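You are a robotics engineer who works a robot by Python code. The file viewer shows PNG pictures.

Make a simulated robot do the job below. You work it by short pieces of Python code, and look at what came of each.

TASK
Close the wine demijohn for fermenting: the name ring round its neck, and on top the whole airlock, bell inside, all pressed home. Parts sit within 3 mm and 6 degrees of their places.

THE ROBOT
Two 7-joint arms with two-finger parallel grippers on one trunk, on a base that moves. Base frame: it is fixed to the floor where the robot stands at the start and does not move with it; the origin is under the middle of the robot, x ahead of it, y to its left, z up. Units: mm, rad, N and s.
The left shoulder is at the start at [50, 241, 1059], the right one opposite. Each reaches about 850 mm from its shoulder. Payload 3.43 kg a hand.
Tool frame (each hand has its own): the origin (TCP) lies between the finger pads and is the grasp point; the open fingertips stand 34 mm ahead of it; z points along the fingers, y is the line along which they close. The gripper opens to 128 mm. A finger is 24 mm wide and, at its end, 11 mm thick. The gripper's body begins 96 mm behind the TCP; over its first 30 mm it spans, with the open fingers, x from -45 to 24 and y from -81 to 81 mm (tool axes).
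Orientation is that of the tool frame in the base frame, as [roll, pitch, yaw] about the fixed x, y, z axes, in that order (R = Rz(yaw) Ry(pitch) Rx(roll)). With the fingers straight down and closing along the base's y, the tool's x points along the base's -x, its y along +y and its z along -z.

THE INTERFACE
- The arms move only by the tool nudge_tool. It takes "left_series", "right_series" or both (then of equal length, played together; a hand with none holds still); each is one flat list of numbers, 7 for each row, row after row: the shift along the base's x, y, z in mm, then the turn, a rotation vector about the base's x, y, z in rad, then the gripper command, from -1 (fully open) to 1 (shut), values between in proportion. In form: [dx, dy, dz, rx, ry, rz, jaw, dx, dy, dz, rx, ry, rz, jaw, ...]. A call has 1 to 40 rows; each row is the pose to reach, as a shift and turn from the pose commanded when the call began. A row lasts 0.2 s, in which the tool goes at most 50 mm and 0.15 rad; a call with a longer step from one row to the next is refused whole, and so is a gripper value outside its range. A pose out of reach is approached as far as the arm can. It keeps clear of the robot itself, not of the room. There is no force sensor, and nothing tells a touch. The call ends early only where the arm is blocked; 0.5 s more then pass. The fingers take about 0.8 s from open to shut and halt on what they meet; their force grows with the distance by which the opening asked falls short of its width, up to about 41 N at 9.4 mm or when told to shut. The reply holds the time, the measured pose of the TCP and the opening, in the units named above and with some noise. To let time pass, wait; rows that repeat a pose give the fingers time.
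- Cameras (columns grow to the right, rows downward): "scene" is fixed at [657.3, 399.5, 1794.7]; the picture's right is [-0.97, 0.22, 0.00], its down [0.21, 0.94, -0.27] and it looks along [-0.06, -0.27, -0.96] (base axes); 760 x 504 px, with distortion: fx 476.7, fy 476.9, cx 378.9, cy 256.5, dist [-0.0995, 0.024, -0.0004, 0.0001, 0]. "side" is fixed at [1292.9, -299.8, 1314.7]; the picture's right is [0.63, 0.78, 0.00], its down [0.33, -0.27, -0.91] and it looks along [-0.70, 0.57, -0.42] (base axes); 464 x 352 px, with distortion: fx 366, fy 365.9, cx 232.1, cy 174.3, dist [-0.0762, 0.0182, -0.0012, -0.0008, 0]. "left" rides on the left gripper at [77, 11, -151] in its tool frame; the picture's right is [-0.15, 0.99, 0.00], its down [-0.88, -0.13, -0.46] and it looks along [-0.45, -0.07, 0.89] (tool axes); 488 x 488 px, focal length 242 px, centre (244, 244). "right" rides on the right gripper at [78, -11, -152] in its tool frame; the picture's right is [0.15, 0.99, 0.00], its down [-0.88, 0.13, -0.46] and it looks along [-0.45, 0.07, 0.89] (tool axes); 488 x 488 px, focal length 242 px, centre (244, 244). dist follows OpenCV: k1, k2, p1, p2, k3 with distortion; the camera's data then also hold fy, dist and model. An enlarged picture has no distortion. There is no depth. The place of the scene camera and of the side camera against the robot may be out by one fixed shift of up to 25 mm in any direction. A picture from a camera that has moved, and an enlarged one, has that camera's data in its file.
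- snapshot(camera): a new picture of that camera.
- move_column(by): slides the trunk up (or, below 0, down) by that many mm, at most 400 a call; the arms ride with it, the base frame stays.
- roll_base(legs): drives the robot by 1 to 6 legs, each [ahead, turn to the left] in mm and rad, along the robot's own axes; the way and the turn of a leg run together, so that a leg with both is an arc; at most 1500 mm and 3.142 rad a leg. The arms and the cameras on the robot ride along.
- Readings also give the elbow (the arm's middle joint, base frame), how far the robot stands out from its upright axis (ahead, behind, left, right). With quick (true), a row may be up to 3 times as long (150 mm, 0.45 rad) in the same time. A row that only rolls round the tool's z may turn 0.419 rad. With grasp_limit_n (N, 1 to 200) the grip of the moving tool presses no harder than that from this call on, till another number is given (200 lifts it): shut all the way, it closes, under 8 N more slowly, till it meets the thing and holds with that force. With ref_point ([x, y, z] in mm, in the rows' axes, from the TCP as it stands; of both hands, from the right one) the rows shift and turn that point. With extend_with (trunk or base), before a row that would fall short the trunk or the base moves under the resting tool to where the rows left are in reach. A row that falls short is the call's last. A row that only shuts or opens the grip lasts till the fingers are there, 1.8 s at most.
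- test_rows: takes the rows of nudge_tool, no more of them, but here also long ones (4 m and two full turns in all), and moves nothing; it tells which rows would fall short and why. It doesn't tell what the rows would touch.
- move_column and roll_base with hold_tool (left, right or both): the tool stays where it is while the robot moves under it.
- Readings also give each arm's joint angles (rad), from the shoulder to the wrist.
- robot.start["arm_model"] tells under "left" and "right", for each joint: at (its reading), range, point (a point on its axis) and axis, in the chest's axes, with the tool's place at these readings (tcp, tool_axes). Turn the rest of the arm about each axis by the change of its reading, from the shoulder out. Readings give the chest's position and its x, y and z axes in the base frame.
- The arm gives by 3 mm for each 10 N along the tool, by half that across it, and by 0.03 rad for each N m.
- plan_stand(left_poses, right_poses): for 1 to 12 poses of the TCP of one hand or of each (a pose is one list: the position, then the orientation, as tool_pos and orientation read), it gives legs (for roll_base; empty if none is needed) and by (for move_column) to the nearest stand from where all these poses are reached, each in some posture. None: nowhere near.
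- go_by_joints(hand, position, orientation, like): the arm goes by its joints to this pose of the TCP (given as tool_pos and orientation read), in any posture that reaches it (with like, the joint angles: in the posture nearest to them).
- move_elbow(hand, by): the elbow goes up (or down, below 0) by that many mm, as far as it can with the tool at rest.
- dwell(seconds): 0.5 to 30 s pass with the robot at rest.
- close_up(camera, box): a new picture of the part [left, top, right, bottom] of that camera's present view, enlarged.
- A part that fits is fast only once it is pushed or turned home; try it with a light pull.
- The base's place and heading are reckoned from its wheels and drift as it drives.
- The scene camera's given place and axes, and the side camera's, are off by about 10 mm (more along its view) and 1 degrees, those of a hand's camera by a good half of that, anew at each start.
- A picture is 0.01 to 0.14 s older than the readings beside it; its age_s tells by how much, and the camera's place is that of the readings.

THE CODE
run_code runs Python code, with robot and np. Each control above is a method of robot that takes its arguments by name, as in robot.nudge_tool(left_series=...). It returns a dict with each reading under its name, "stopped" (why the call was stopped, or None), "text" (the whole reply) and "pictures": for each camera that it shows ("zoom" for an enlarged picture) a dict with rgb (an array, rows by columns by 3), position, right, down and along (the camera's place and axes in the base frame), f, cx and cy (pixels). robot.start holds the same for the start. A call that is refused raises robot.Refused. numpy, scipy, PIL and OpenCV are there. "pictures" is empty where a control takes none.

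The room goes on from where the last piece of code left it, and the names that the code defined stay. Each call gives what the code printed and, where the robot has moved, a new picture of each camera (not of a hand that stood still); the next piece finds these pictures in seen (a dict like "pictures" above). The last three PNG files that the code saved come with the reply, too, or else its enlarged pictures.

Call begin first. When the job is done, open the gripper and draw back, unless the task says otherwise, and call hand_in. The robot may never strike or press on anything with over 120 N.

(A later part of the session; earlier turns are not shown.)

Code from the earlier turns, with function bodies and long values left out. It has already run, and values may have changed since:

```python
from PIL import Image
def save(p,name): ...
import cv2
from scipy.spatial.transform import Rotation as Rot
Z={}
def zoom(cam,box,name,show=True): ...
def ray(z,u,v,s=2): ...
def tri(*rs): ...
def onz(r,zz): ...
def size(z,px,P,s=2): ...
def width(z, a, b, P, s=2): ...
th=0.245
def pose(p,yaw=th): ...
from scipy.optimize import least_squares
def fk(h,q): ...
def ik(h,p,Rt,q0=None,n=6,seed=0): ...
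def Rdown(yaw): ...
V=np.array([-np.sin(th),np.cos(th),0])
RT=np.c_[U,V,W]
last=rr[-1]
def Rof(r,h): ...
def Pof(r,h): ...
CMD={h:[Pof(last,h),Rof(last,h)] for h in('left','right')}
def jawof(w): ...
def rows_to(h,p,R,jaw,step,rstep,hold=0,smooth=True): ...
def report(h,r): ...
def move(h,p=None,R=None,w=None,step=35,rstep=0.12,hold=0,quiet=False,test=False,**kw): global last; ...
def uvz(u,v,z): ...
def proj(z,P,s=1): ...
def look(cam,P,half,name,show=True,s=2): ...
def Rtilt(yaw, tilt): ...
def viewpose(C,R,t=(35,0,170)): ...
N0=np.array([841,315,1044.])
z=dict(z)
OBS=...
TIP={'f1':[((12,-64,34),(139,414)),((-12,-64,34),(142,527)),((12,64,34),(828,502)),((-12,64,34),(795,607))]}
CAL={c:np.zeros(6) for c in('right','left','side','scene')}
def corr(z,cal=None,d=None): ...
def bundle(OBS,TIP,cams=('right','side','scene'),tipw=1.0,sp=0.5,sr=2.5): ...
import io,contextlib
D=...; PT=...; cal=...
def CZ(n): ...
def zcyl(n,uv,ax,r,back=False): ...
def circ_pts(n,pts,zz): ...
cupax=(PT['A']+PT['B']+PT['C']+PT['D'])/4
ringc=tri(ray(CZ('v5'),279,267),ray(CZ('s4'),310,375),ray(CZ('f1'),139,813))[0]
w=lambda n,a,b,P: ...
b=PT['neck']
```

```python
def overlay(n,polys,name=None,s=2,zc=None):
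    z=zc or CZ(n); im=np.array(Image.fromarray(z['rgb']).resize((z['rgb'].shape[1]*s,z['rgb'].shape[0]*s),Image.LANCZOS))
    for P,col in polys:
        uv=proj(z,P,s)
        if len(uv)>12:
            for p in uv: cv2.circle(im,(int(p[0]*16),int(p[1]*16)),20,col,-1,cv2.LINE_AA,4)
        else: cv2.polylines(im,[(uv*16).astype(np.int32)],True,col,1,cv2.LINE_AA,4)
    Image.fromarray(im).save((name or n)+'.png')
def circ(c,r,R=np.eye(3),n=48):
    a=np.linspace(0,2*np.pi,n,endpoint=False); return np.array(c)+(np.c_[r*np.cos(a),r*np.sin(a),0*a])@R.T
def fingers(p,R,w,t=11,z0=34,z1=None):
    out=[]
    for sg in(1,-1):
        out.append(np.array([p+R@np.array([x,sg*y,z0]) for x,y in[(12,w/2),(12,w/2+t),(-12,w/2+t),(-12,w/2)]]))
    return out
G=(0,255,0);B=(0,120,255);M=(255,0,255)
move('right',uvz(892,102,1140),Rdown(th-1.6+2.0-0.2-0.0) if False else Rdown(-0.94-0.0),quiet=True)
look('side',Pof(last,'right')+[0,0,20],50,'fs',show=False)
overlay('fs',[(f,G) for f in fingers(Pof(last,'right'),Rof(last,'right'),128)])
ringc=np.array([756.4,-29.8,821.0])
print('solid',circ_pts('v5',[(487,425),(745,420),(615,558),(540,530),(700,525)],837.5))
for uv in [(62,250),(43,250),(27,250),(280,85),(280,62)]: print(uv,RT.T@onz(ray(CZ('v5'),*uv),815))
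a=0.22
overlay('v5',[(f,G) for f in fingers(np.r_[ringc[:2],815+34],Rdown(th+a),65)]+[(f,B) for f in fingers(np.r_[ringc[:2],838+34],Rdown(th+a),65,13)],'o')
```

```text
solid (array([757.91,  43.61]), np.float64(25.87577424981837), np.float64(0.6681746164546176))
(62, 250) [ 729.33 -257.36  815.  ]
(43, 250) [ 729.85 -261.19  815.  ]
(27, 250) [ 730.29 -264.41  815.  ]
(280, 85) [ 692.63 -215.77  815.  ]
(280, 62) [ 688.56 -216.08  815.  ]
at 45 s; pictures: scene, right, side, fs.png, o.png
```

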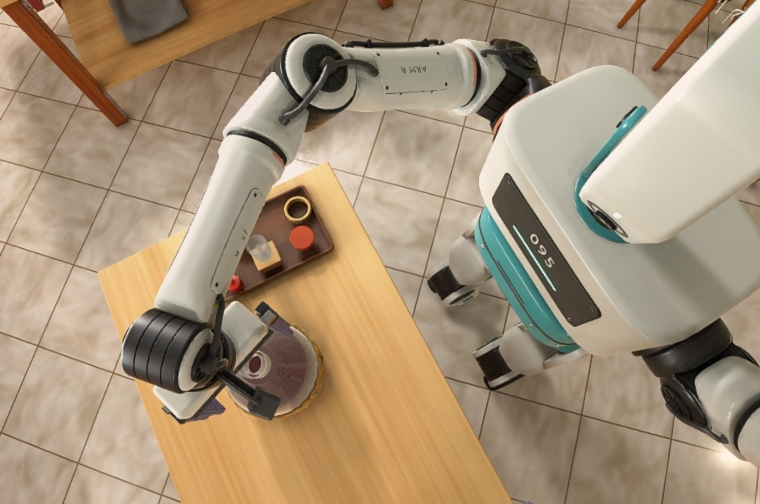

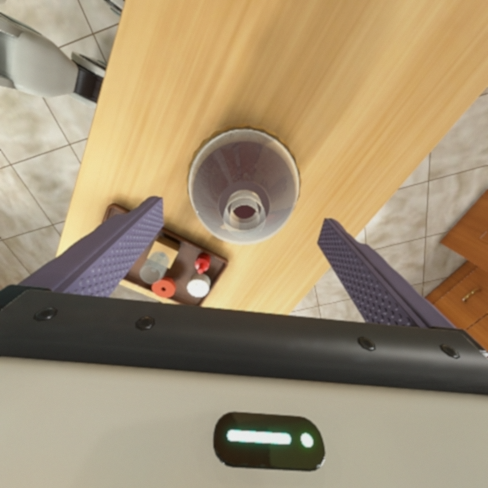

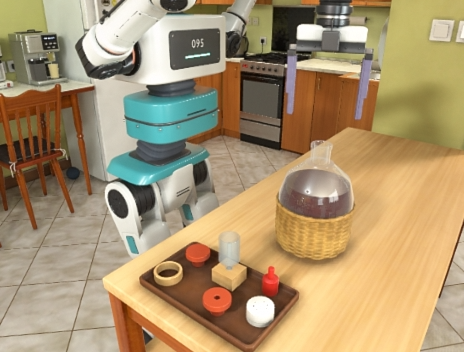

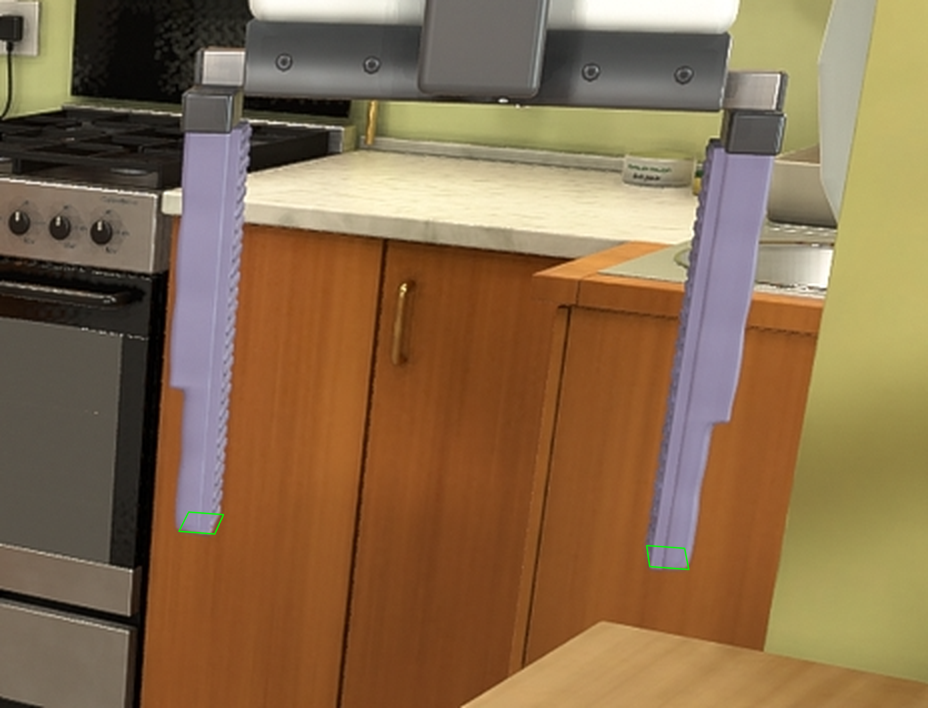

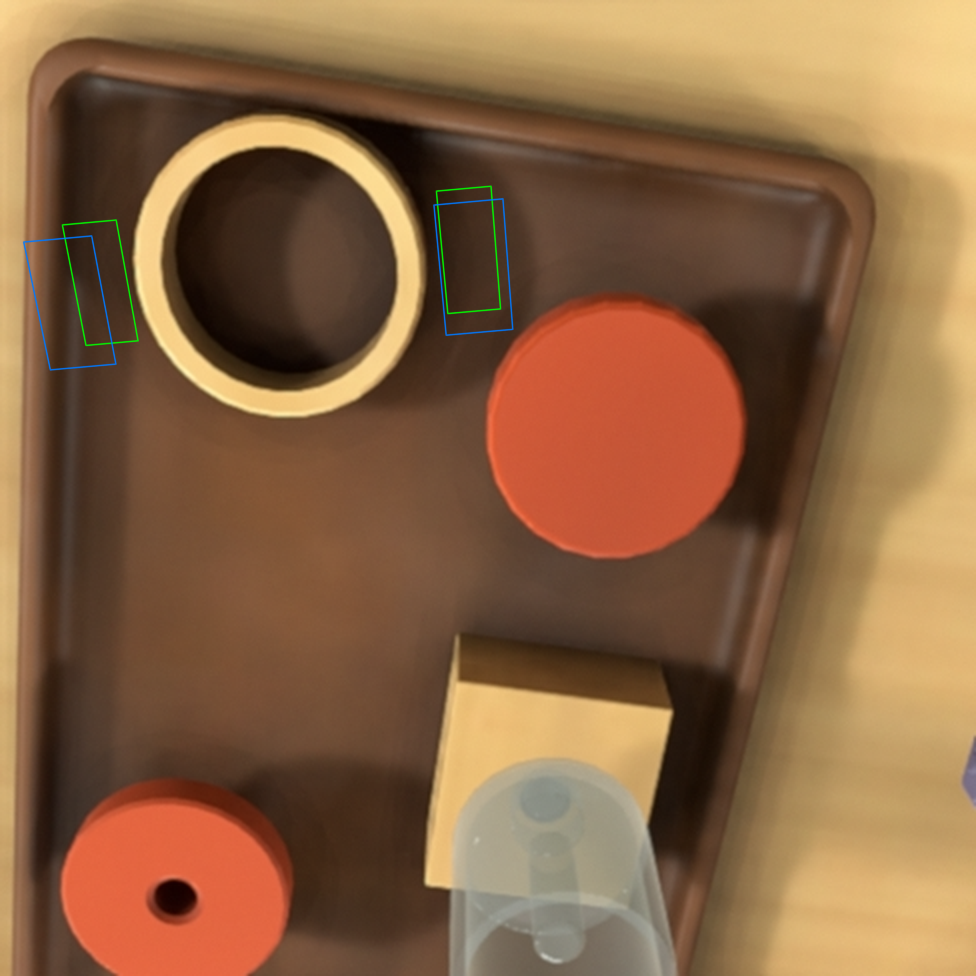

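```python
def servo(h,p,R,n=3,tol=0.35,rtol=0.003,quiet=False,**kw):
    p=np.array(p,float)
    for i in range(n):
        e=p-Pof(last,h); er=Rot.from_matrix(R@Rof(last,h).T).as_rotvec()
        if np.linalg.norm(e)<tol and np.linalg.norm(er)<rtol: break
        move(h,CMD[h][0]+e,Rot.from_rotvec(er).as_matrix()@CMD[h][1],quiet=True,hold=1 if np.linalg.norm(e)<5 else 0,**kw)
    e=Pof(last,h)-p; er=Rot.from_matrix(Rof(last,h)@R.T).as_rotvec()
    if not quiet: print('servo',h,Pof(last,h),'res',e,(er*1000).round(0),'open',last[h+'_opening'])
Rr=Rdown(th+0.15)
move('right',uvz(780,-150,1150),Rdown(th),w=65,quiet=True)
pg=np.r_[ringc[:2],843]+0.7*V
move('right',pg+[0,0,120],Rr,test=True)
move('right',pg+[0,0,120],Rr)
move('right',pg+[0,0,35],Rr,step=20)
servo('right',pg+[0,0,35],Rr)
look('right',ringc,60,'a1',show=False); look('side',ringc+[0,0,10],32,'a2',show=False)
for n in('a1','a2'): overlay(n,[(f,G) for f in fingers(np.r_[Pof(last,'right')[:2],815+34],Rof(last,'right'),65)]+[(circ(ringc,29.3),B)])
print(last['text'])
```

```text
every row is in reach
right pos [754.3 -28.3 963.3] err [-1.93  0.82  0.3 ] rerr(mrad) [ 4.  4. -4.] open 65.1 chestz 1208.3 stopped None
right pos [755.4 -28.9 876.9] err [-0.83  0.22 -1.1 ] rerr(mrad) [ 3.  3. -4.] open 65.1 chestz 1208.3 stopped None
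servo right [757.2 -29.4 878.8] res [ 0.97 -0.28  0.8 ] [-7.  5.  6.] open 65.1
clock: 53.2
left_tool_pos: [560.7, 587.7, 1375.5]
left_orientation: [-3.14, 0.003, -2.893]
left_opening: 127.9
left_joint angles: [-0.19, 2.56, 0.805, 1.354, -0.6, 2.011, -2.595]
left_elbow: [303.6, 655.9, 1467.0]
right_tool_pos: [757.2, -29.4, 878.8]
right_orientation: [-3.137, -0.007, -2.741]
right_opening: 65.1
right_joint angles: [1.803, 1.288, -2.155, 1.967, -1.653, 1.22, -2.615]
right_elbow: [575.4, -241.7, 1219.4]
right joints allow a turn about the tool's z of: [5.585, -0.349]
trunk travel left (down, up): [-379.0, 22.0]
robot x, y, heading: [292.5, 241.9, 0.252]
stands out: [432.0, 280.0, 474.0, 602.0]
chest position: [293.8, 238.9, 1208.3]
chest axes: [[0.9684, 0.2493, -0.0001], [-0.2493, 0.9684, 0.0], [0.0001, 0.0001, 1.0]]
at 53 s; pictures: scene, right, side, a1.png, a2.png
```

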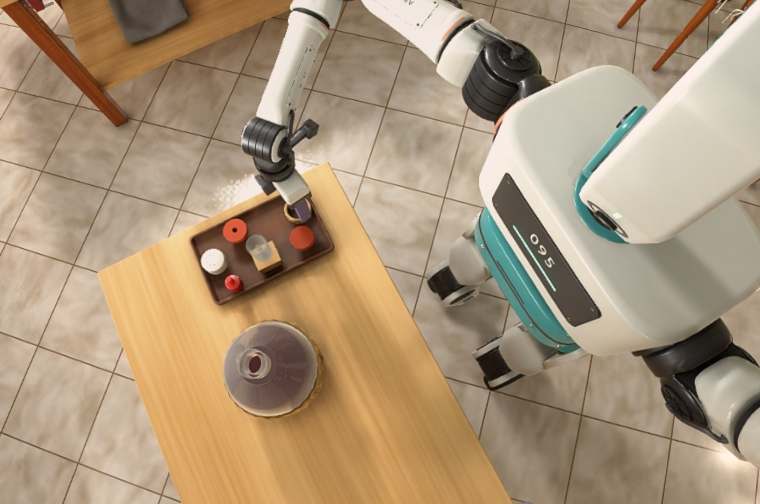

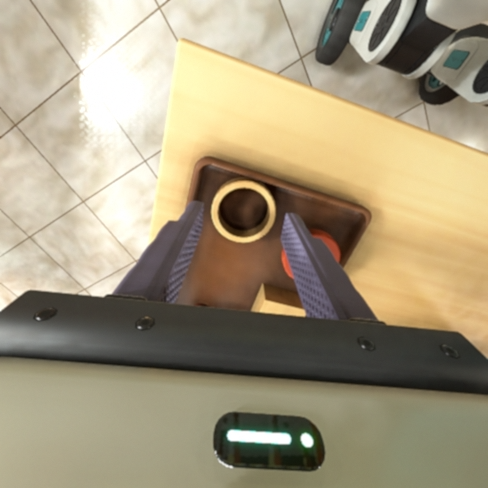

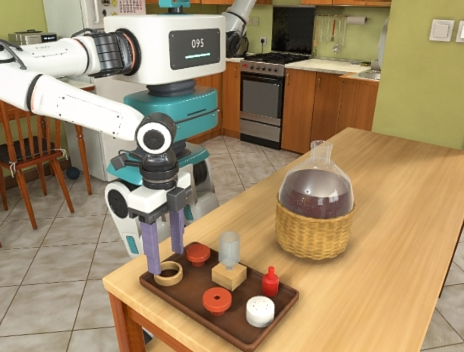

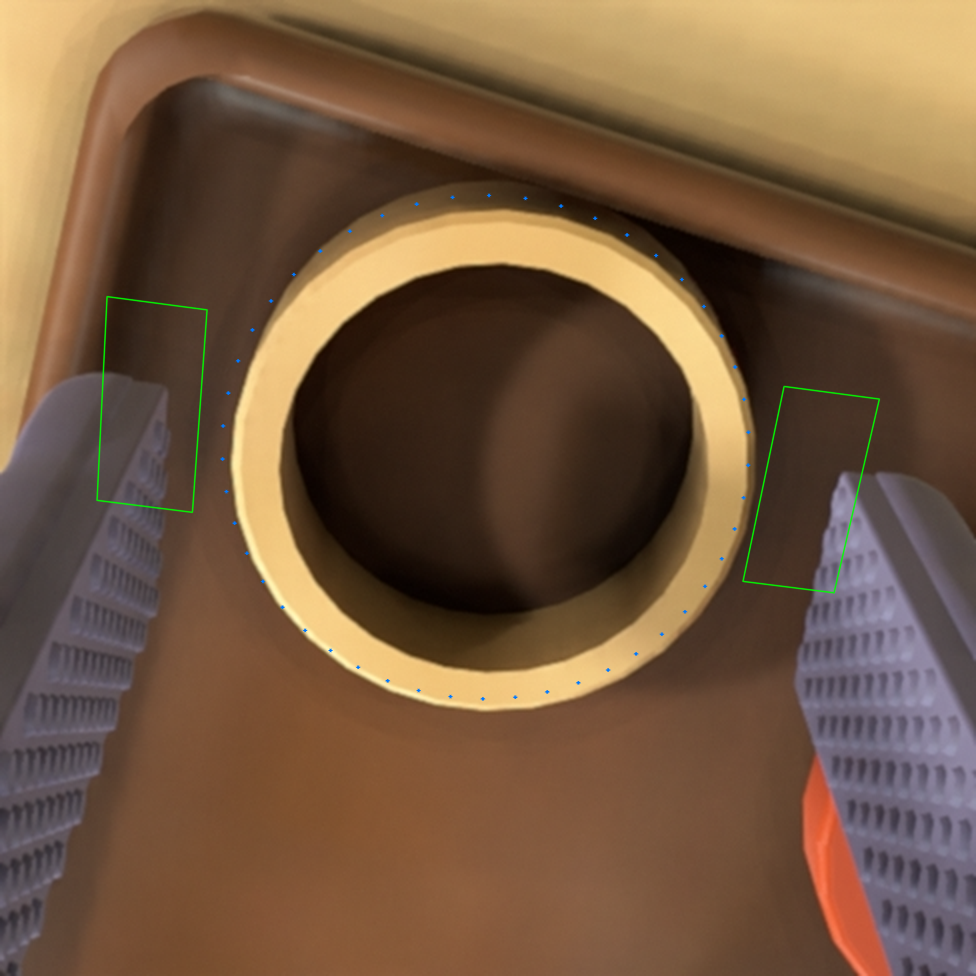

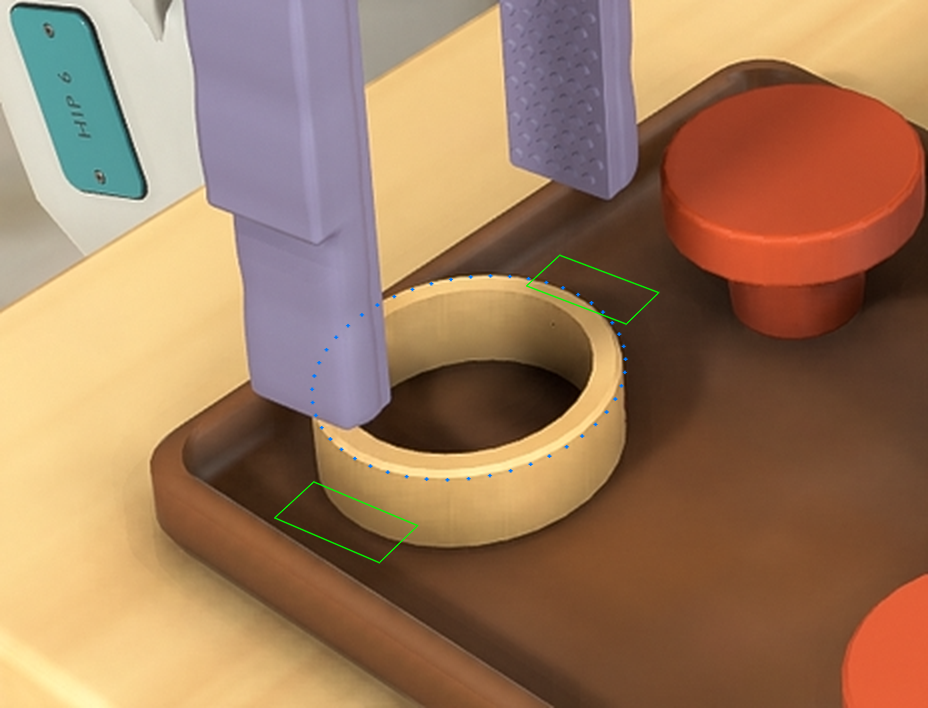

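```python
def grab(cam,box):
    z=dict(robot.close_up(camera=cam,box=box)['pictures']['zoom']); z['cam']=cam
    if cam in('left','right'): z['tp']=Pof(last,cam); z['tR']=Rof(last,cam)
    return z
def track(ref,img,box):
    x0,y0,x1,y1=box; t=ref['rgb'][y0:y1,x0:x1]
    r=cv2.matchTemplate(img['rgb'],t,cv2.TM_CCOEFF_NORMED); _,m,_,(x,y)=cv2.minMaxLoc(r)
    dx=0.5*(r[y,x-1]-r[y,x+1])/(r[y,x-1]-2*r[y,x]+r[y,x+1]); dy=0.5*(r[y-1,x]-r[y+1,x])/(r[y-1,x]-2*r[y,x]+r[y+1,x])
    return np.array([x+dx-x0,y+dy-y0]),m
bs=[135,225,205,280]; bh=[185,150,305,270]
s0=grab('side',bs);h0=grab('right',bh)
tipP=Pof(last,'right')+Rof(last,'right')@np.array([0,-43,-3])
uv=proj(corr(s0),tipP)[0].astype(int); tb=[uv[0]-30,uv[1]-40,uv[0]+25,uv[1]+12]
uvh=proj(corr(h0),ringc)[0].astype(int); hb=[uvh[0]-110,uvh[1]-135,uvh[0]+110,uvh[1]+135]
c0=CMD['right'][0].copy(); p0=Pof(last,'right'); R0=Rof(last,'right')
sc=np.dot(tipP-s0['position'],s0['along'])/s0['f']; hc=np.dot(ringc-h0['position'],h0['along'])/h0['f']
for d in [(0,0,0),(0,0,0),(1,1,0),(2,2,0),(1,1,0),(0,0,0),(-1,-1,0),(0,0,0),(0,0,10),(0,0,0),(1,-1,0),(0,0,0)]:
    move('right',c0+d,quiet=True,hold=1); s1=grab('side',bs);h1=grab('right',bh)
    a,m=track(s0,s1,tb); b,m2=track(h0,h1,hb)
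    ex=lambda dd: (proj(corr(s0),tipP+dd)[0]-proj(corr(s0),tipP)[0])*sc
    exh=(proj(corr(h0),ringc-np.array(d))[0]-proj(corr(h0),ringc)[0])*hc
    exr=(proj(corr(h1),ringc)[0]-proj(corr(h0),ringc)[0])*hc
    print(d,'side seen',a*sc,'cmd',ex(np.array(d)),'read',ex(Pof(last,'right')-p0),'| hand seen',b*hc,'cmd',exh,'read',exr,'| rot',(1000*Rot.from_matrix(Rof(last,'right')@R0.T).as_rotvec()).round(0),round(m,2))
```

```text
(0, 0, 0) side seen [ 0.06 -0.24] cmd [0. 0.] read [ 0.04 -0.03] | hand seen [ 0.15 -0.08] cmd [0. 0.] read [ 0.16 -0.08] | rot [0. 0. 0.] 0.98
(0, 0, 0) side seen [ 0.1  -0.26] cmd [0. 0.] read [-0.01 -0.08] | hand seen [ 0.12 -0.08] cmd [0. 0.] read [ 0.07 -0.13] | rot [0. 0. 0.] 0.98
(1, 1, 0) side seen [0.26 0.32] cmd [1.36 0.1 ] read [0.34 1.38] | hand seen [ 0.87 -0.82] cmd [-0.36 -1.33] read [-0.67  0.9 ] | rot [0. 0. 0.] 0.99
(2, 2, 0) side seen [ 2.66 -0.26] cmd [2.73 0.2 ] read [2.88 0.48] | hand seen [-0.8  -2.47] cmd [-0.71 -2.67] read [-1.39 -1.56] | rot [0. 0. 0.] 0.99
(1, 1, 0) side seen [1.27 0.21] cmd [1.36 0.1 ] read [0.77 1.51] | hand seen [ 0.32 -1.3 ] cmd [-0.36 -1.33] read [ 0.47 -0.61] | rot [0. 0. 0.] 0.97
(0, 0, 0) side seen [-0.39 -0.02] cmd [0. 0.] read [-0.79  0.48] | hand seen [0.55 0.34] cmd [0. 0.] read [ 0.36 -0.26] | rot [0. 0. 0.] 0.98
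(-1, -1, 0) side seen [-1.75 -0.34] cmd [-1.36 -0.1 ] read [-1.79  0.17] | hand seen [0.66 1.77] cmd [0.35 1.32] read [0.09 1.4 ] | rot [ 3. -2. -1.] 0.98
(0, 0, 0) side seen [-0.45 -0.06] cmd [0. 0.] read [-0.8   0.45] | hand seen [0.54 0.17] cmd [0. 0.] read [-0.53  0.9 ] | rot [ 1. -1. -1.] 0.98
(0, 0, 10) side seen [-1.31 -8.77] cmd [-0.89 -8.1 ] read [-2.15 -7.29] | hand seen [ 0.89 -2.48] cmd [ 0.   -3.19] read [ 0.63 -1.82] | rot [ 0. -1. -1.] 0.97
(0, 0, 0) side seen [-0.27 -0.32] cmd [0. 0.] read [-1.24  0.54] | hand seen [0.49 0.13] cmd [0. 0.] read [0.14 0.96] | rot [1. 1. 1.] 0.99
(1, -1, 0) side seen [-1.08  0.65] cmd [-0.43  0.88] read [-1.34  1.84] | hand seen [1.84 0.09] cmd [ 1.39 -0.34] read [1.75 0.69] | rot [1. 1. 1.] 0.97
(0, 0, 0) side seen [-0.7   0.25] cmd [0. 0.] read [-0.56 -0.45] | hand seen [0.48 0.21] cmd [0. 0.] read [1.34 0.71] | rot [1. 1. 1.] 0.97
at 60 s; pictures: scene, side, 118_zoom.png, 120_zoom.png, 121_zoom.png
```

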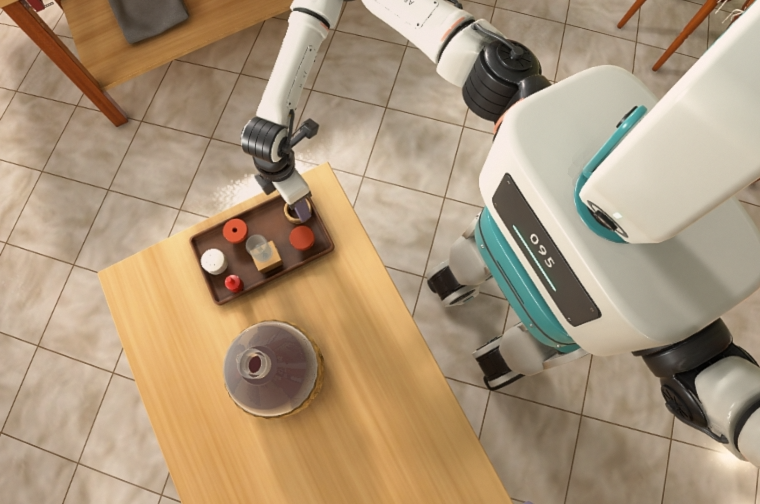

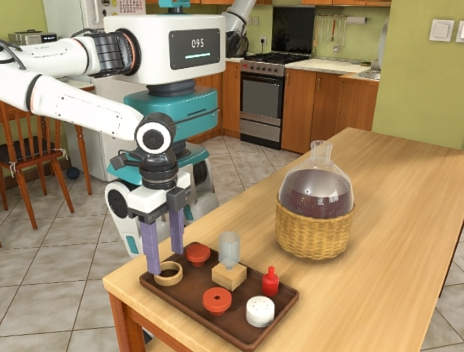

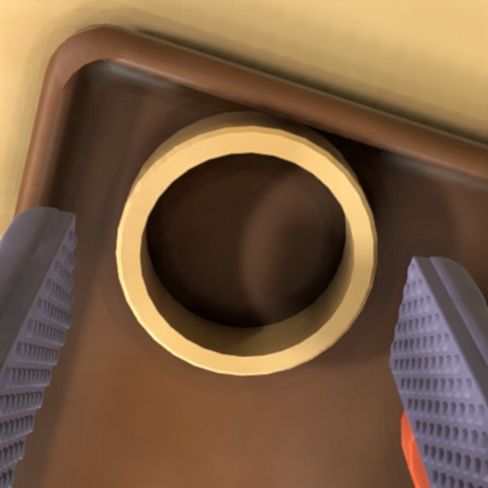

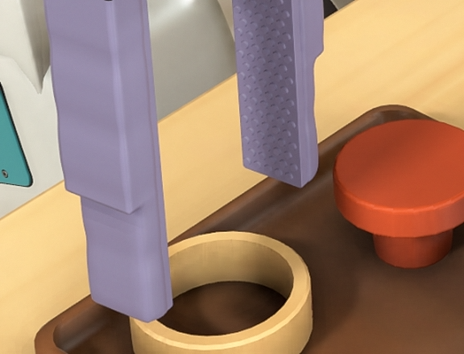

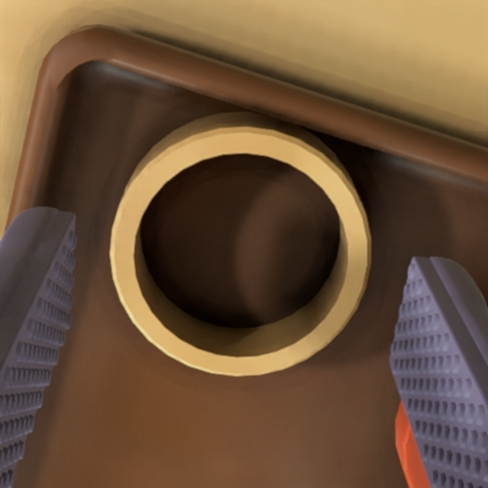

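```python
print('cmd offs',CMD['right'][0]-(pg+[0,0,35]),(1000*Rot.from_matrix(CMD['right'][1]@Rr.T).as_rotvec()).round(0))
move('right',pg+[0,0,45],Rr,hold=1)
move('right',pg+[0,0,30]+[0.5,-0.6,0],Rr,hold=1,step=8)
from scipy.ndimage import map_coordinates,gaussian_filter
def edges(zc,c,r,R=np.eye(3),arc=None,win=5,n=90,pol=0,sig=1.0,ch=None):
    """edge points near the projected circle. arc: list of (a0,a1) image-direction angles in deg (0=right, 90=down)"""
    P=circ(c,r,R,n); uv=proj(zc,P); cc=proj(zc,c)[0]
    t=np.roll(uv,-1,0)-np.roll(uv,1,0); nn=np.c_[t[:,1],-t[:,0]]; nn/=np.linalg.norm(nn,axis=1)[:,None]
    nn*=np.sign(((uv-cc)*nn).sum(1))[:,None]
    ang=np.degrees(np.arctan2(uv[:,1]-cc[1],uv[:,0]-cc[0]))%360
    im=gaussian_filter(zc['rgb'].astype(float),(sig,sig,0)); s=np.arange(-win,win+.01,0.25); out=[]
    H,Wd=im.shape[:2]
    for i in range(n):
        if arc and not any(((ang[i]-a0)%360)<=((a1-a0)%360 or 360) for a0,a1 in arc): continue
        q=uv[i]+s[:,None]*nn[i]
        if q.min()<1 or q[:,0].max()>Wd-2 or q[:,1].max()>H-2: continue
        pr=np.stack([map_coordinates(im[...,k],[q[:,1],q[:,0]],order=1) for k in range(3)],1)
        g=np.gradient(gaussian_filter(pr,(2,0)),axis=0)
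        m=np.linalg.norm(g,axis=1) if pol==0 else pol*(g.sum(1) if ch is None else g@np.array(ch,float))
        j=np.argmax(m)
        if 0<j<len(s)-1 and m[j]>0.15: out.append(q[j])
    return np.array(out)
def plane_pts(zc,uvs,c,nrm):
    o=[]; 
    for u,v in uvs:
        a,d=ray(zc,u,v,1); o.append(a+d*((np.array(c)-a)@nrm)/(d@nrm))
    return np.array(o)
def fitc(zc,c,r,R=np.eye(3),wins=(12,5,3),free_r=False,**kw):
    c=np.array(c,float)
    for win in wins:
        e=edges(zc,c,r,R,win=win,**kw); P=(plane_pts(zc,e,c,R[:,2])-c)@R
        f=lambda x: np.linalg.norm(P[:,:2]-x[:2],axis=1)-(x[2] if free_r else r)
        s=least_squares(f,[0,0,r] if free_r else [0,0],loss='cauchy',f_scale=0.2)
        c=c+R@np.r_[s.x[:2],0]
        if free_r: r=s.x[2]
    return c,round(r,2),round(float(np.median(np.abs(s.fun))),2),len(e)
def toolview(n):
    """the hand picture with its camera in tool axes"""
    z=corr(Z[n]); R=z['tR']; o=dict(z)
    o.update(position=R.T@(z['position']-z['tp']),right=R.T@z['right'],down=R.T@z['down'],along=R.T@z['along']); return o
look('right',ringc,60,'a1',show=False); look('side',ringc+[0,0,10],32,'a2',show=False)
c=fitc(CZ('a1'),ringc,23.6,pol=1,free_r=True); print(c, 'in tool',Z['a1']['tR'].T@(c[0]-Z['a1']['tp']))
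overlay('a1',[(circ(c[0],c[1]),B)])
overlay('a2',[(f,G) for f in fingers(Pof(last,'right'),Rof(last,'right'),65)]+[(f,M) for f in fingers(*CMD['right'],65)])
```

```text
cmd offs [ 1.49 -1.26  0.1 ] [-6. -0.  4.]
right pos [756.1 -29.  887.2] err [-0.13  0.12 -0.8 ] rerr(mrad) [ 3.  3. -8.] open 65.1 chestz 1208.3 stopped None
right pos [757.6 -29.5 872.4] err [ 0.87  0.22 -0.6 ] rerr(mrad) [ 2.  5. -6.] open 65.1 chestz 1208.3 stopped None
(array([755.74, -29.45, 821.  ]), np.float64(21.98), 0.24, 64) in tool [ 1.49  0.56 51.41]
at 61 s; pictures: scene, right, side, a1.png, a2.png
```

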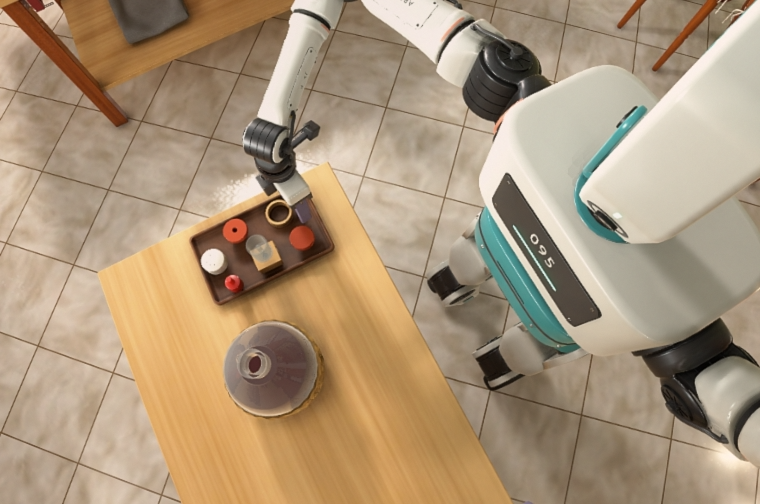

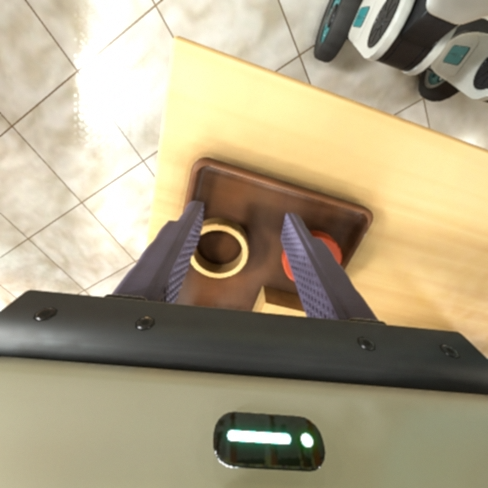

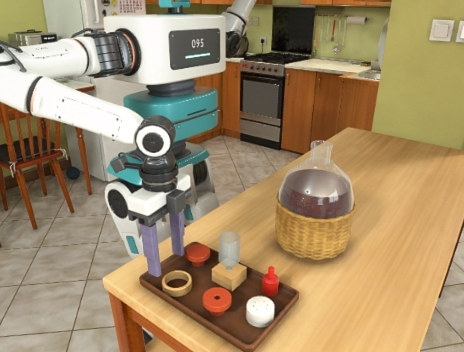

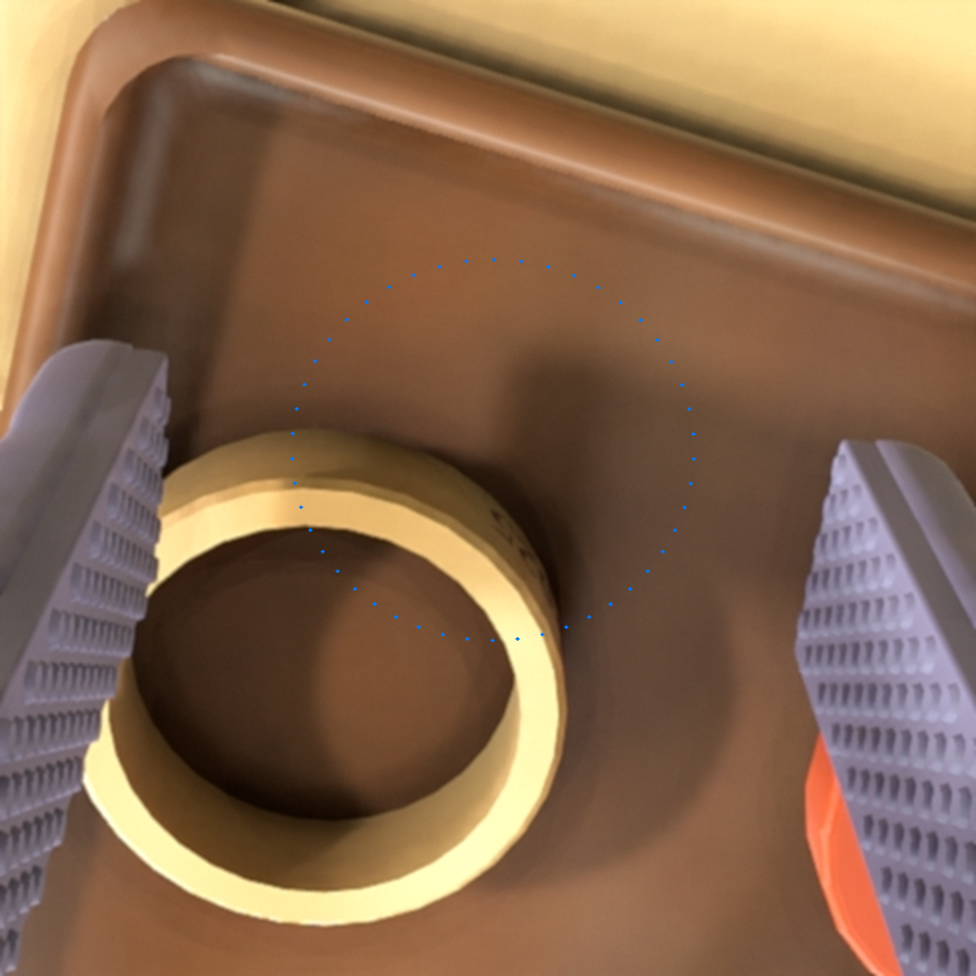

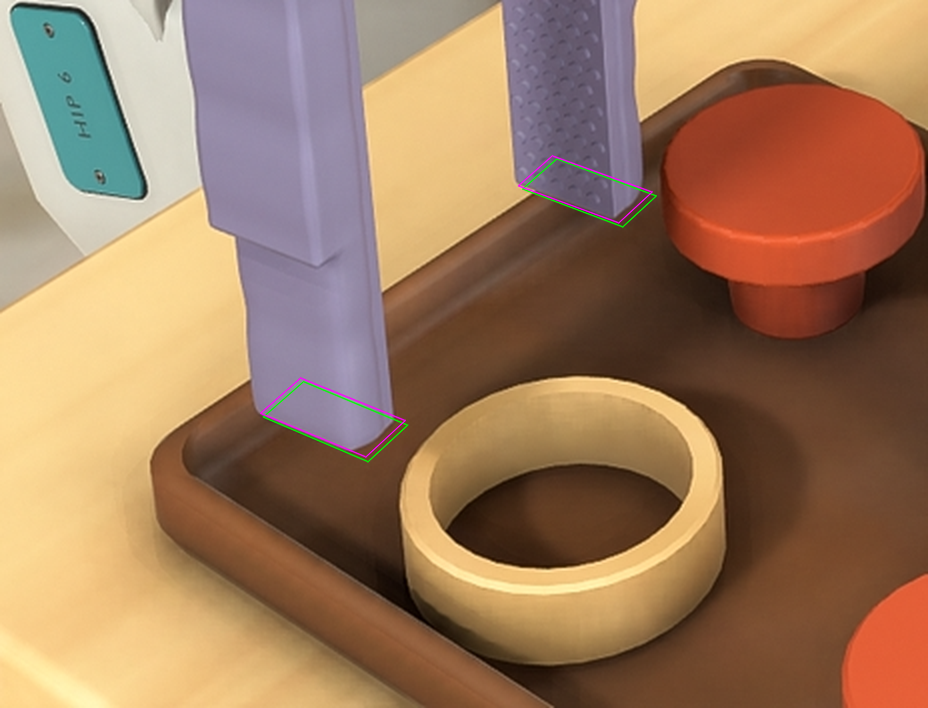

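```python
rc=onz(ray(CZ('a2'),562,478),821); print(rc,RT.T@rc)
rc=fitc(CZ('a2'),rc,23.6,wins=(6,3))[0]; print(rc,RT.T@rc)
Rr=Rdown(th-np.pi/2)
move('right',CMD['right'][0]+[0,0,100],quiet=True,step=25)
move('right',np.r_[rc[:2],975],Rr,w=75,quiet=True)
move('right',np.r_[rc[:2],880]+[0.5,-0.6,0],Rr,step=20,hold=1)
look('right',rc,60,'a1',show=False); look('side',uvz(830,-170,830),60,'a2',show=False)
c=fitc(CZ('a1'),rc,23.6,pol=1,free_r=True,wins=(15,5,3),arc=[(200,340)]); print(c)
c=fitc(CZ('a1'),rc,29.2,pol=-1,wins=(15,5,3),arc=[(0,180)]); print(c, 'in tool',Z['a1']['tR'].T@(c[0]-Z['a1']['tp']))
overlay('a1',[(circ(c[0],29.2),B),(circ(c[0],23.6),B)])
overlay('a2',[(circ(rc,29.2),B),(circ(PT['bung'],26),B),(circ(PT['lid'],25),B),(circ(PT['bell'],6),B),(circ([841,63.1,909.7],21),B)])
```

```text
[792.41 -31.03 821.  ] [ 761.22 -222.31  821.  ]
[792.23 -30.93 821.  ] [ 761.06 -222.17  821.  ]
right pos [793.5 -31.6 879.3] err [ 0.77 -0.07 -0.7 ] rerr(mrad) [-2.  0. -4.] open 75.0 chestz 1207.0 stopped None
(array([785.5 , -21.26, 821.  ]), np.float64(15.72), 0.19, 21)
(array([793.28, -31.73, 821.  ]), 29.2, 0.37, 15) in tool [ 0.05 -0.2  58.3 ]
at 69 s; pictures: scene, right, side, a1.png, a2.png
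```

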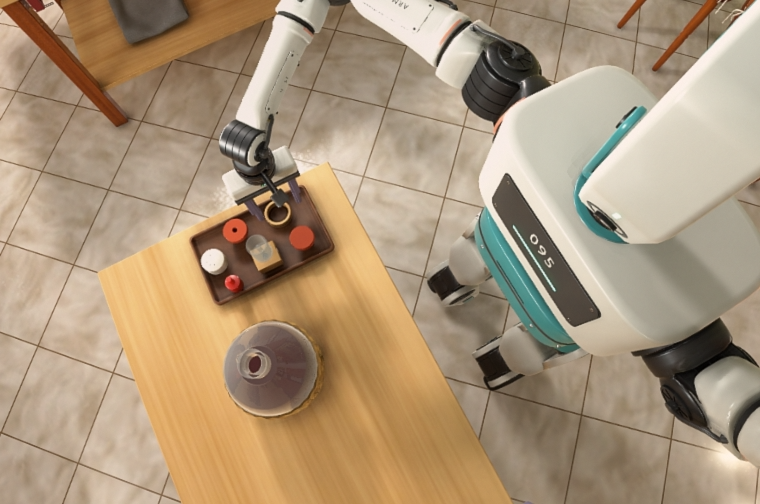

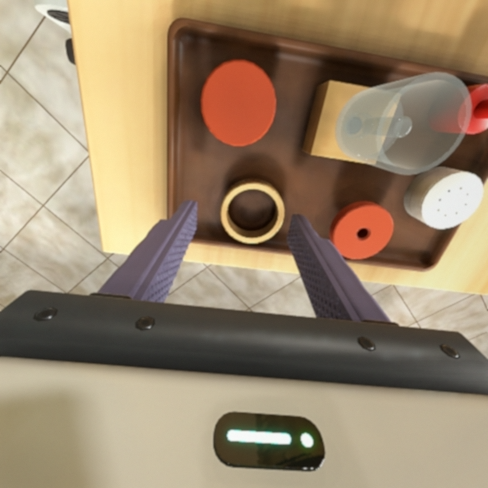

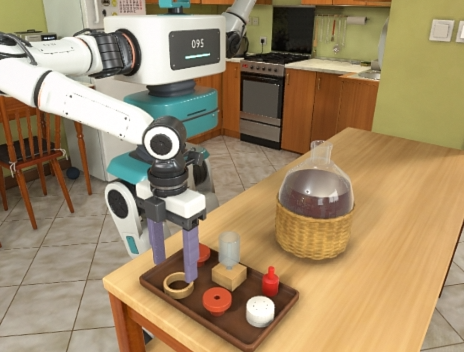

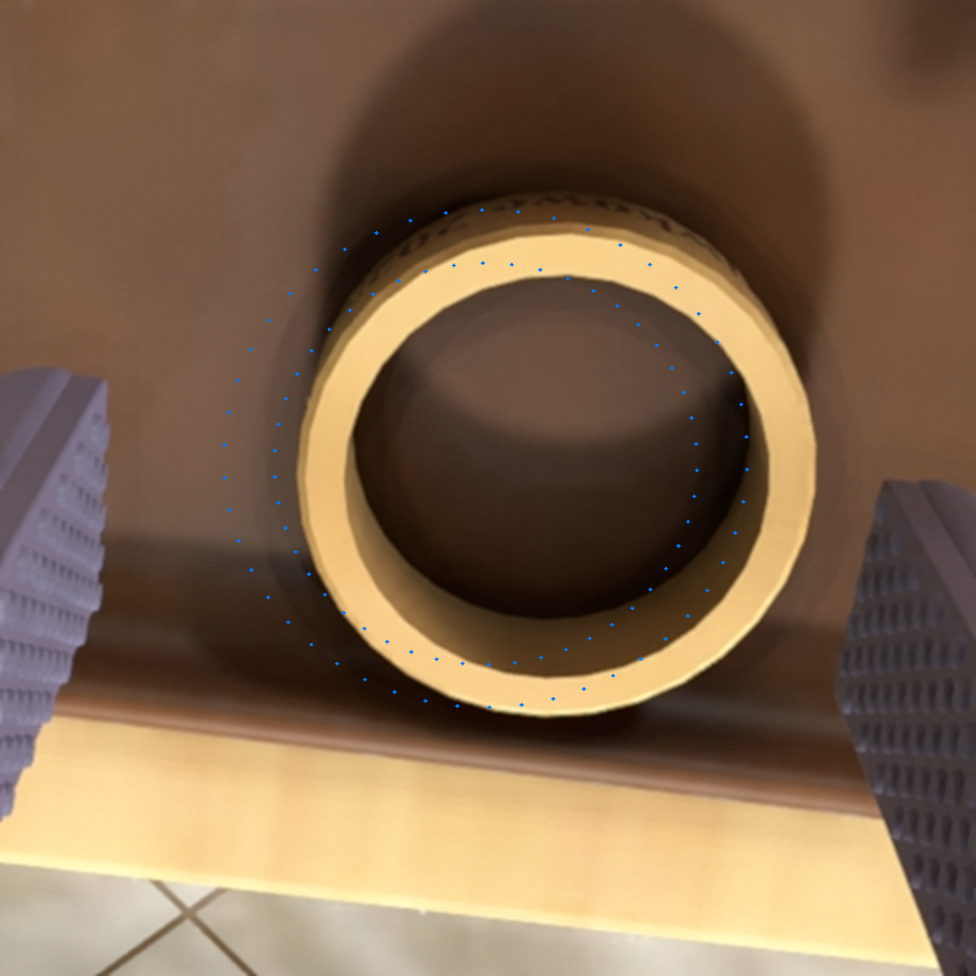

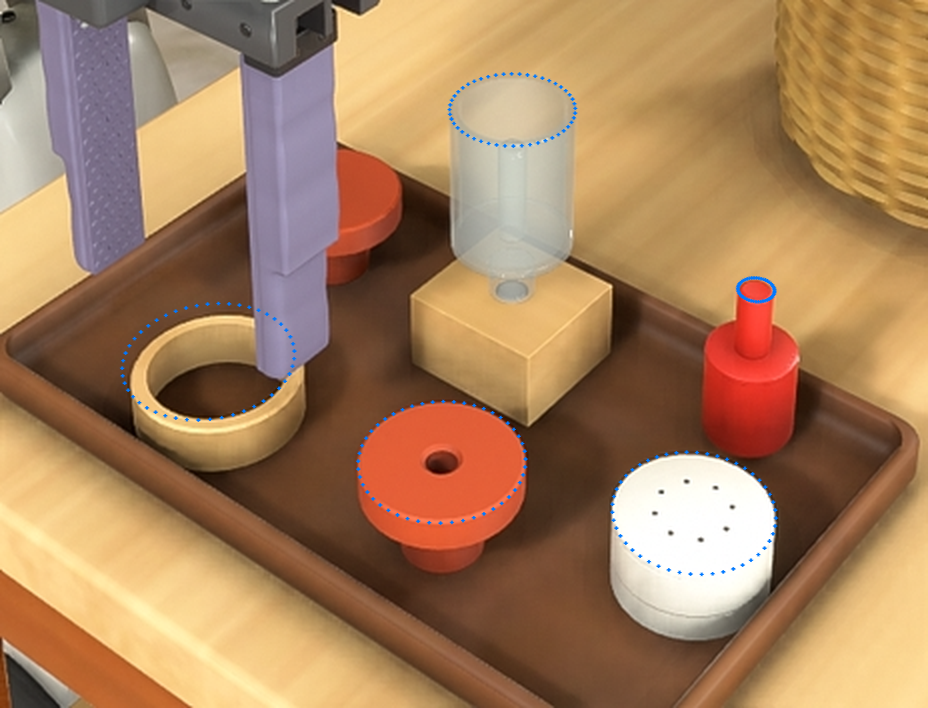

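```python
rc=onz(ray(CZ('a1'),557,472),821)
def ringfit(n,rc):
    c=fitc(CZ(n),rc,29.2,pol=-1,wins=(8,4,3),arc=[(340,200)]); return c
print(ringfit('a1',rc)); 
last=robot.dwell(seconds=2)
look('right',rc,60,'a1',show=False); c=ringfit('a1',rc); print(c)
t=Z['a1']['tR'].T@(c[0]-Z['a1']['tp']); print('tool',t)
rc=c[0]
move('right',CMD['right'][0]+Rr@np.r_[t[:2],0]+[0,0,-10],step=8,hold=1)
look('right',rc,60,'a1',show=False); c=ringfit('a1',rc); t=Z['a1']['tR'].T@(c[0]-Z['a1']['tp']); print(c,'tool',t)
overlay('a1',[(circ(c[0],29.2),B),(circ(c[0],23.6),B)])
```

```text
(array([801.05, -29.84, 821.  ]), 29.2, 0.08, 55)
(array([801.  , -29.81, 821.  ]), 29.2, 0.07, 55)
tool [-0.06  7.75 58.7 ]
right pos [798.4 -29.3 869.7] err [-1.86  0.41 -0.3 ] rerr(mrad) [-2.  0. -4.] open 75.0 chestz 1207.0 stopped None
(array([800.38, -29.45, 821.  ]), 29.2, 0.06, 55) tool [-0.52  1.92 48.7 ]
at 72 s; pictures: scene, right, side, a1.png
```

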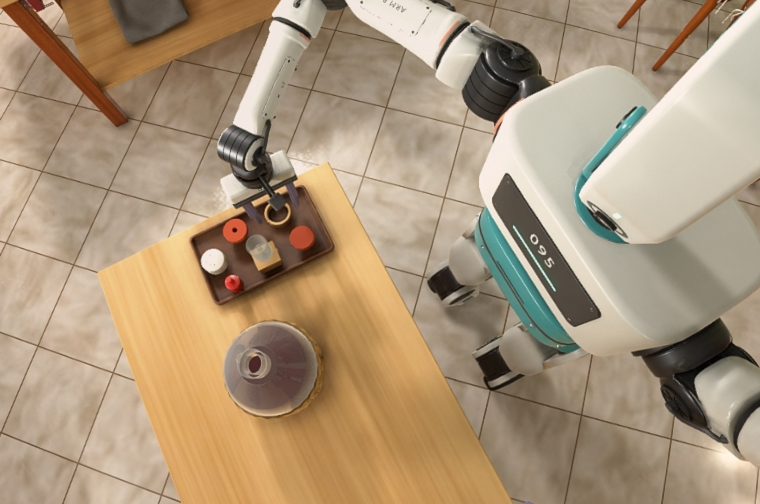

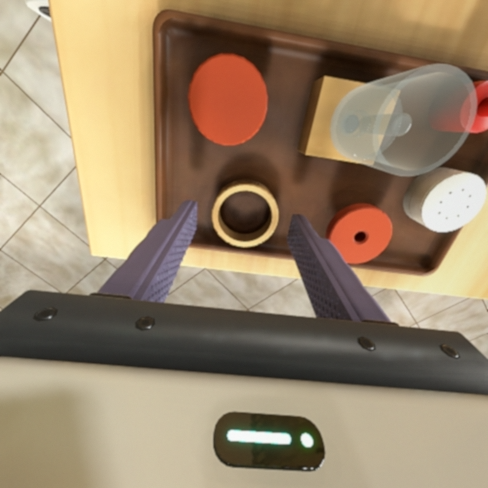

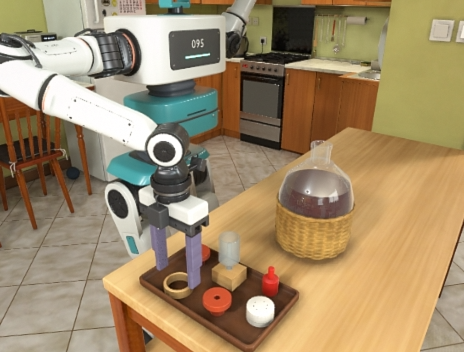

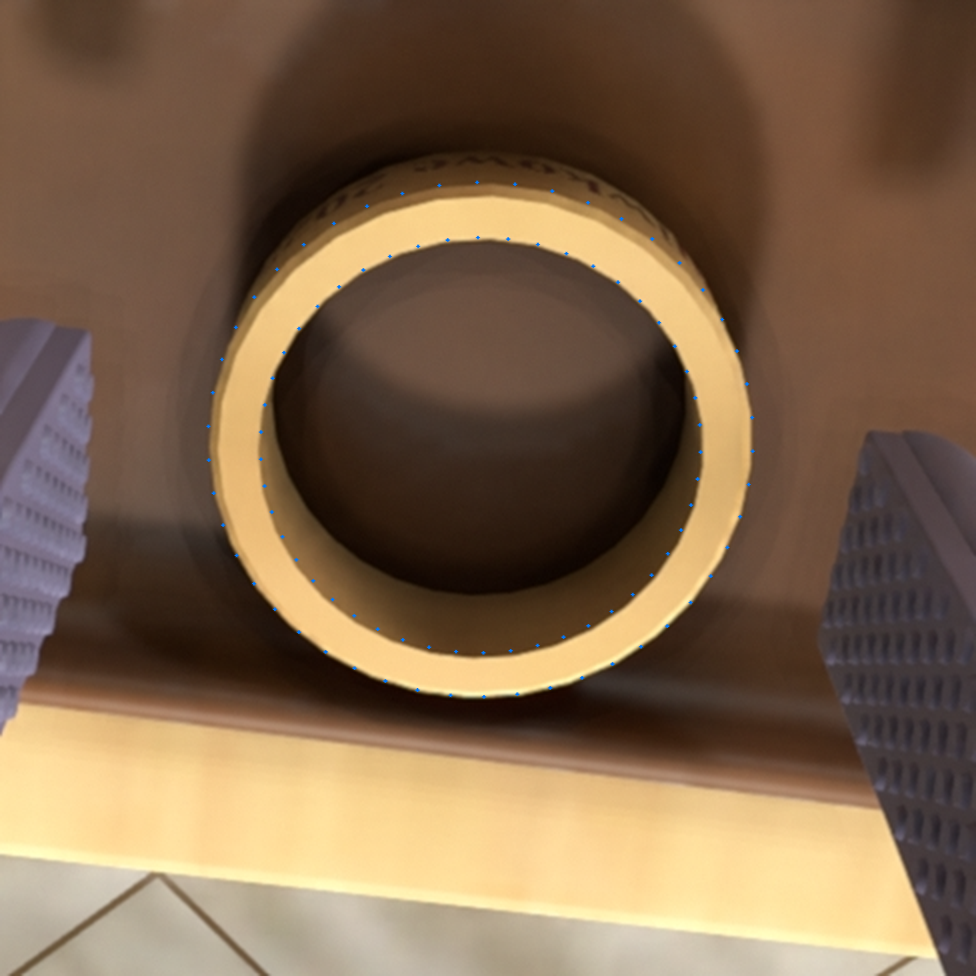

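```python
p=CMD['right'][0]+Rr@np.r_[t[:2]*0.8,0]; p[2]=843
move('right',p,step=8,hold=1)
look('right',rc,60,'a1',show=False); c=ringfit('a1',rc); t=Z['a1']['tR'].T@(c[0]-Z['a1']['tp']); print(c,'tool',t)
assert np.abs(t[:2]).max()<3
move('right',w=0,hold=5,grasp_limit_n=20)
move('right',p+[0,0,40],step=10,hold=1)
P=Pof(last,'right')+Rr@np.array([0,0,22])
look('right',P,60,'a1',show=False); look('side',P,32,'a2',show=False)
tv=toolview('a1')
c=fitc(tv,[0,0,22],23.6,pol=1,arc=[(200,340)],wins=(10,4,3)); print(c)
c2=fitc(tv,c[0],29.2,pol=-1,arc=[(30,160)],wins=(6,4,3)); print(c2)
overlay('a1',[(circ(c[0],29.2),B),(circ(c[0],23.6),B)],zc=tv)
Pw=Pof(last,'right')+Rof(last,'right')@c[0]
overlay('a2',[(circ(Pw,29.2),B),(circ(Pw-[0,0,16],29.2),G)])
```

```text
right pos [801.6 -30.5 843.4] err [-0.25 -0.76  0.4 ] rerr(mrad) [-2. -1. -4.] open 75.0 chestz 1206.4 stopped None
(array([801.58, -29.74, 821.  ]), 29.2, 0.06, 56) tool [ 0.79  0.15 22.4 ]
right pos [801.6 -30.6 843.2] err [-0.25 -0.86  0.2 ] rerr(mrad) [-2. -1. -4.] open 56.9 chestz 1206.4 stopped None
right pos [800.  -27.9 881.7] err [-1.85  1.84 -1.3 ] rerr(mrad) [-2. -1. -4.] open 56.9 chestz 1206.4 stopped None
(array([-2.04, -1.25, 22.  ]), 23.6, 0.09, 35)
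(array([-2.37, -1.16, 22.  ]), 29.2, 0.05, 28)
at 78 s; pictures: scene, right, side, a1.png, a2.png
```

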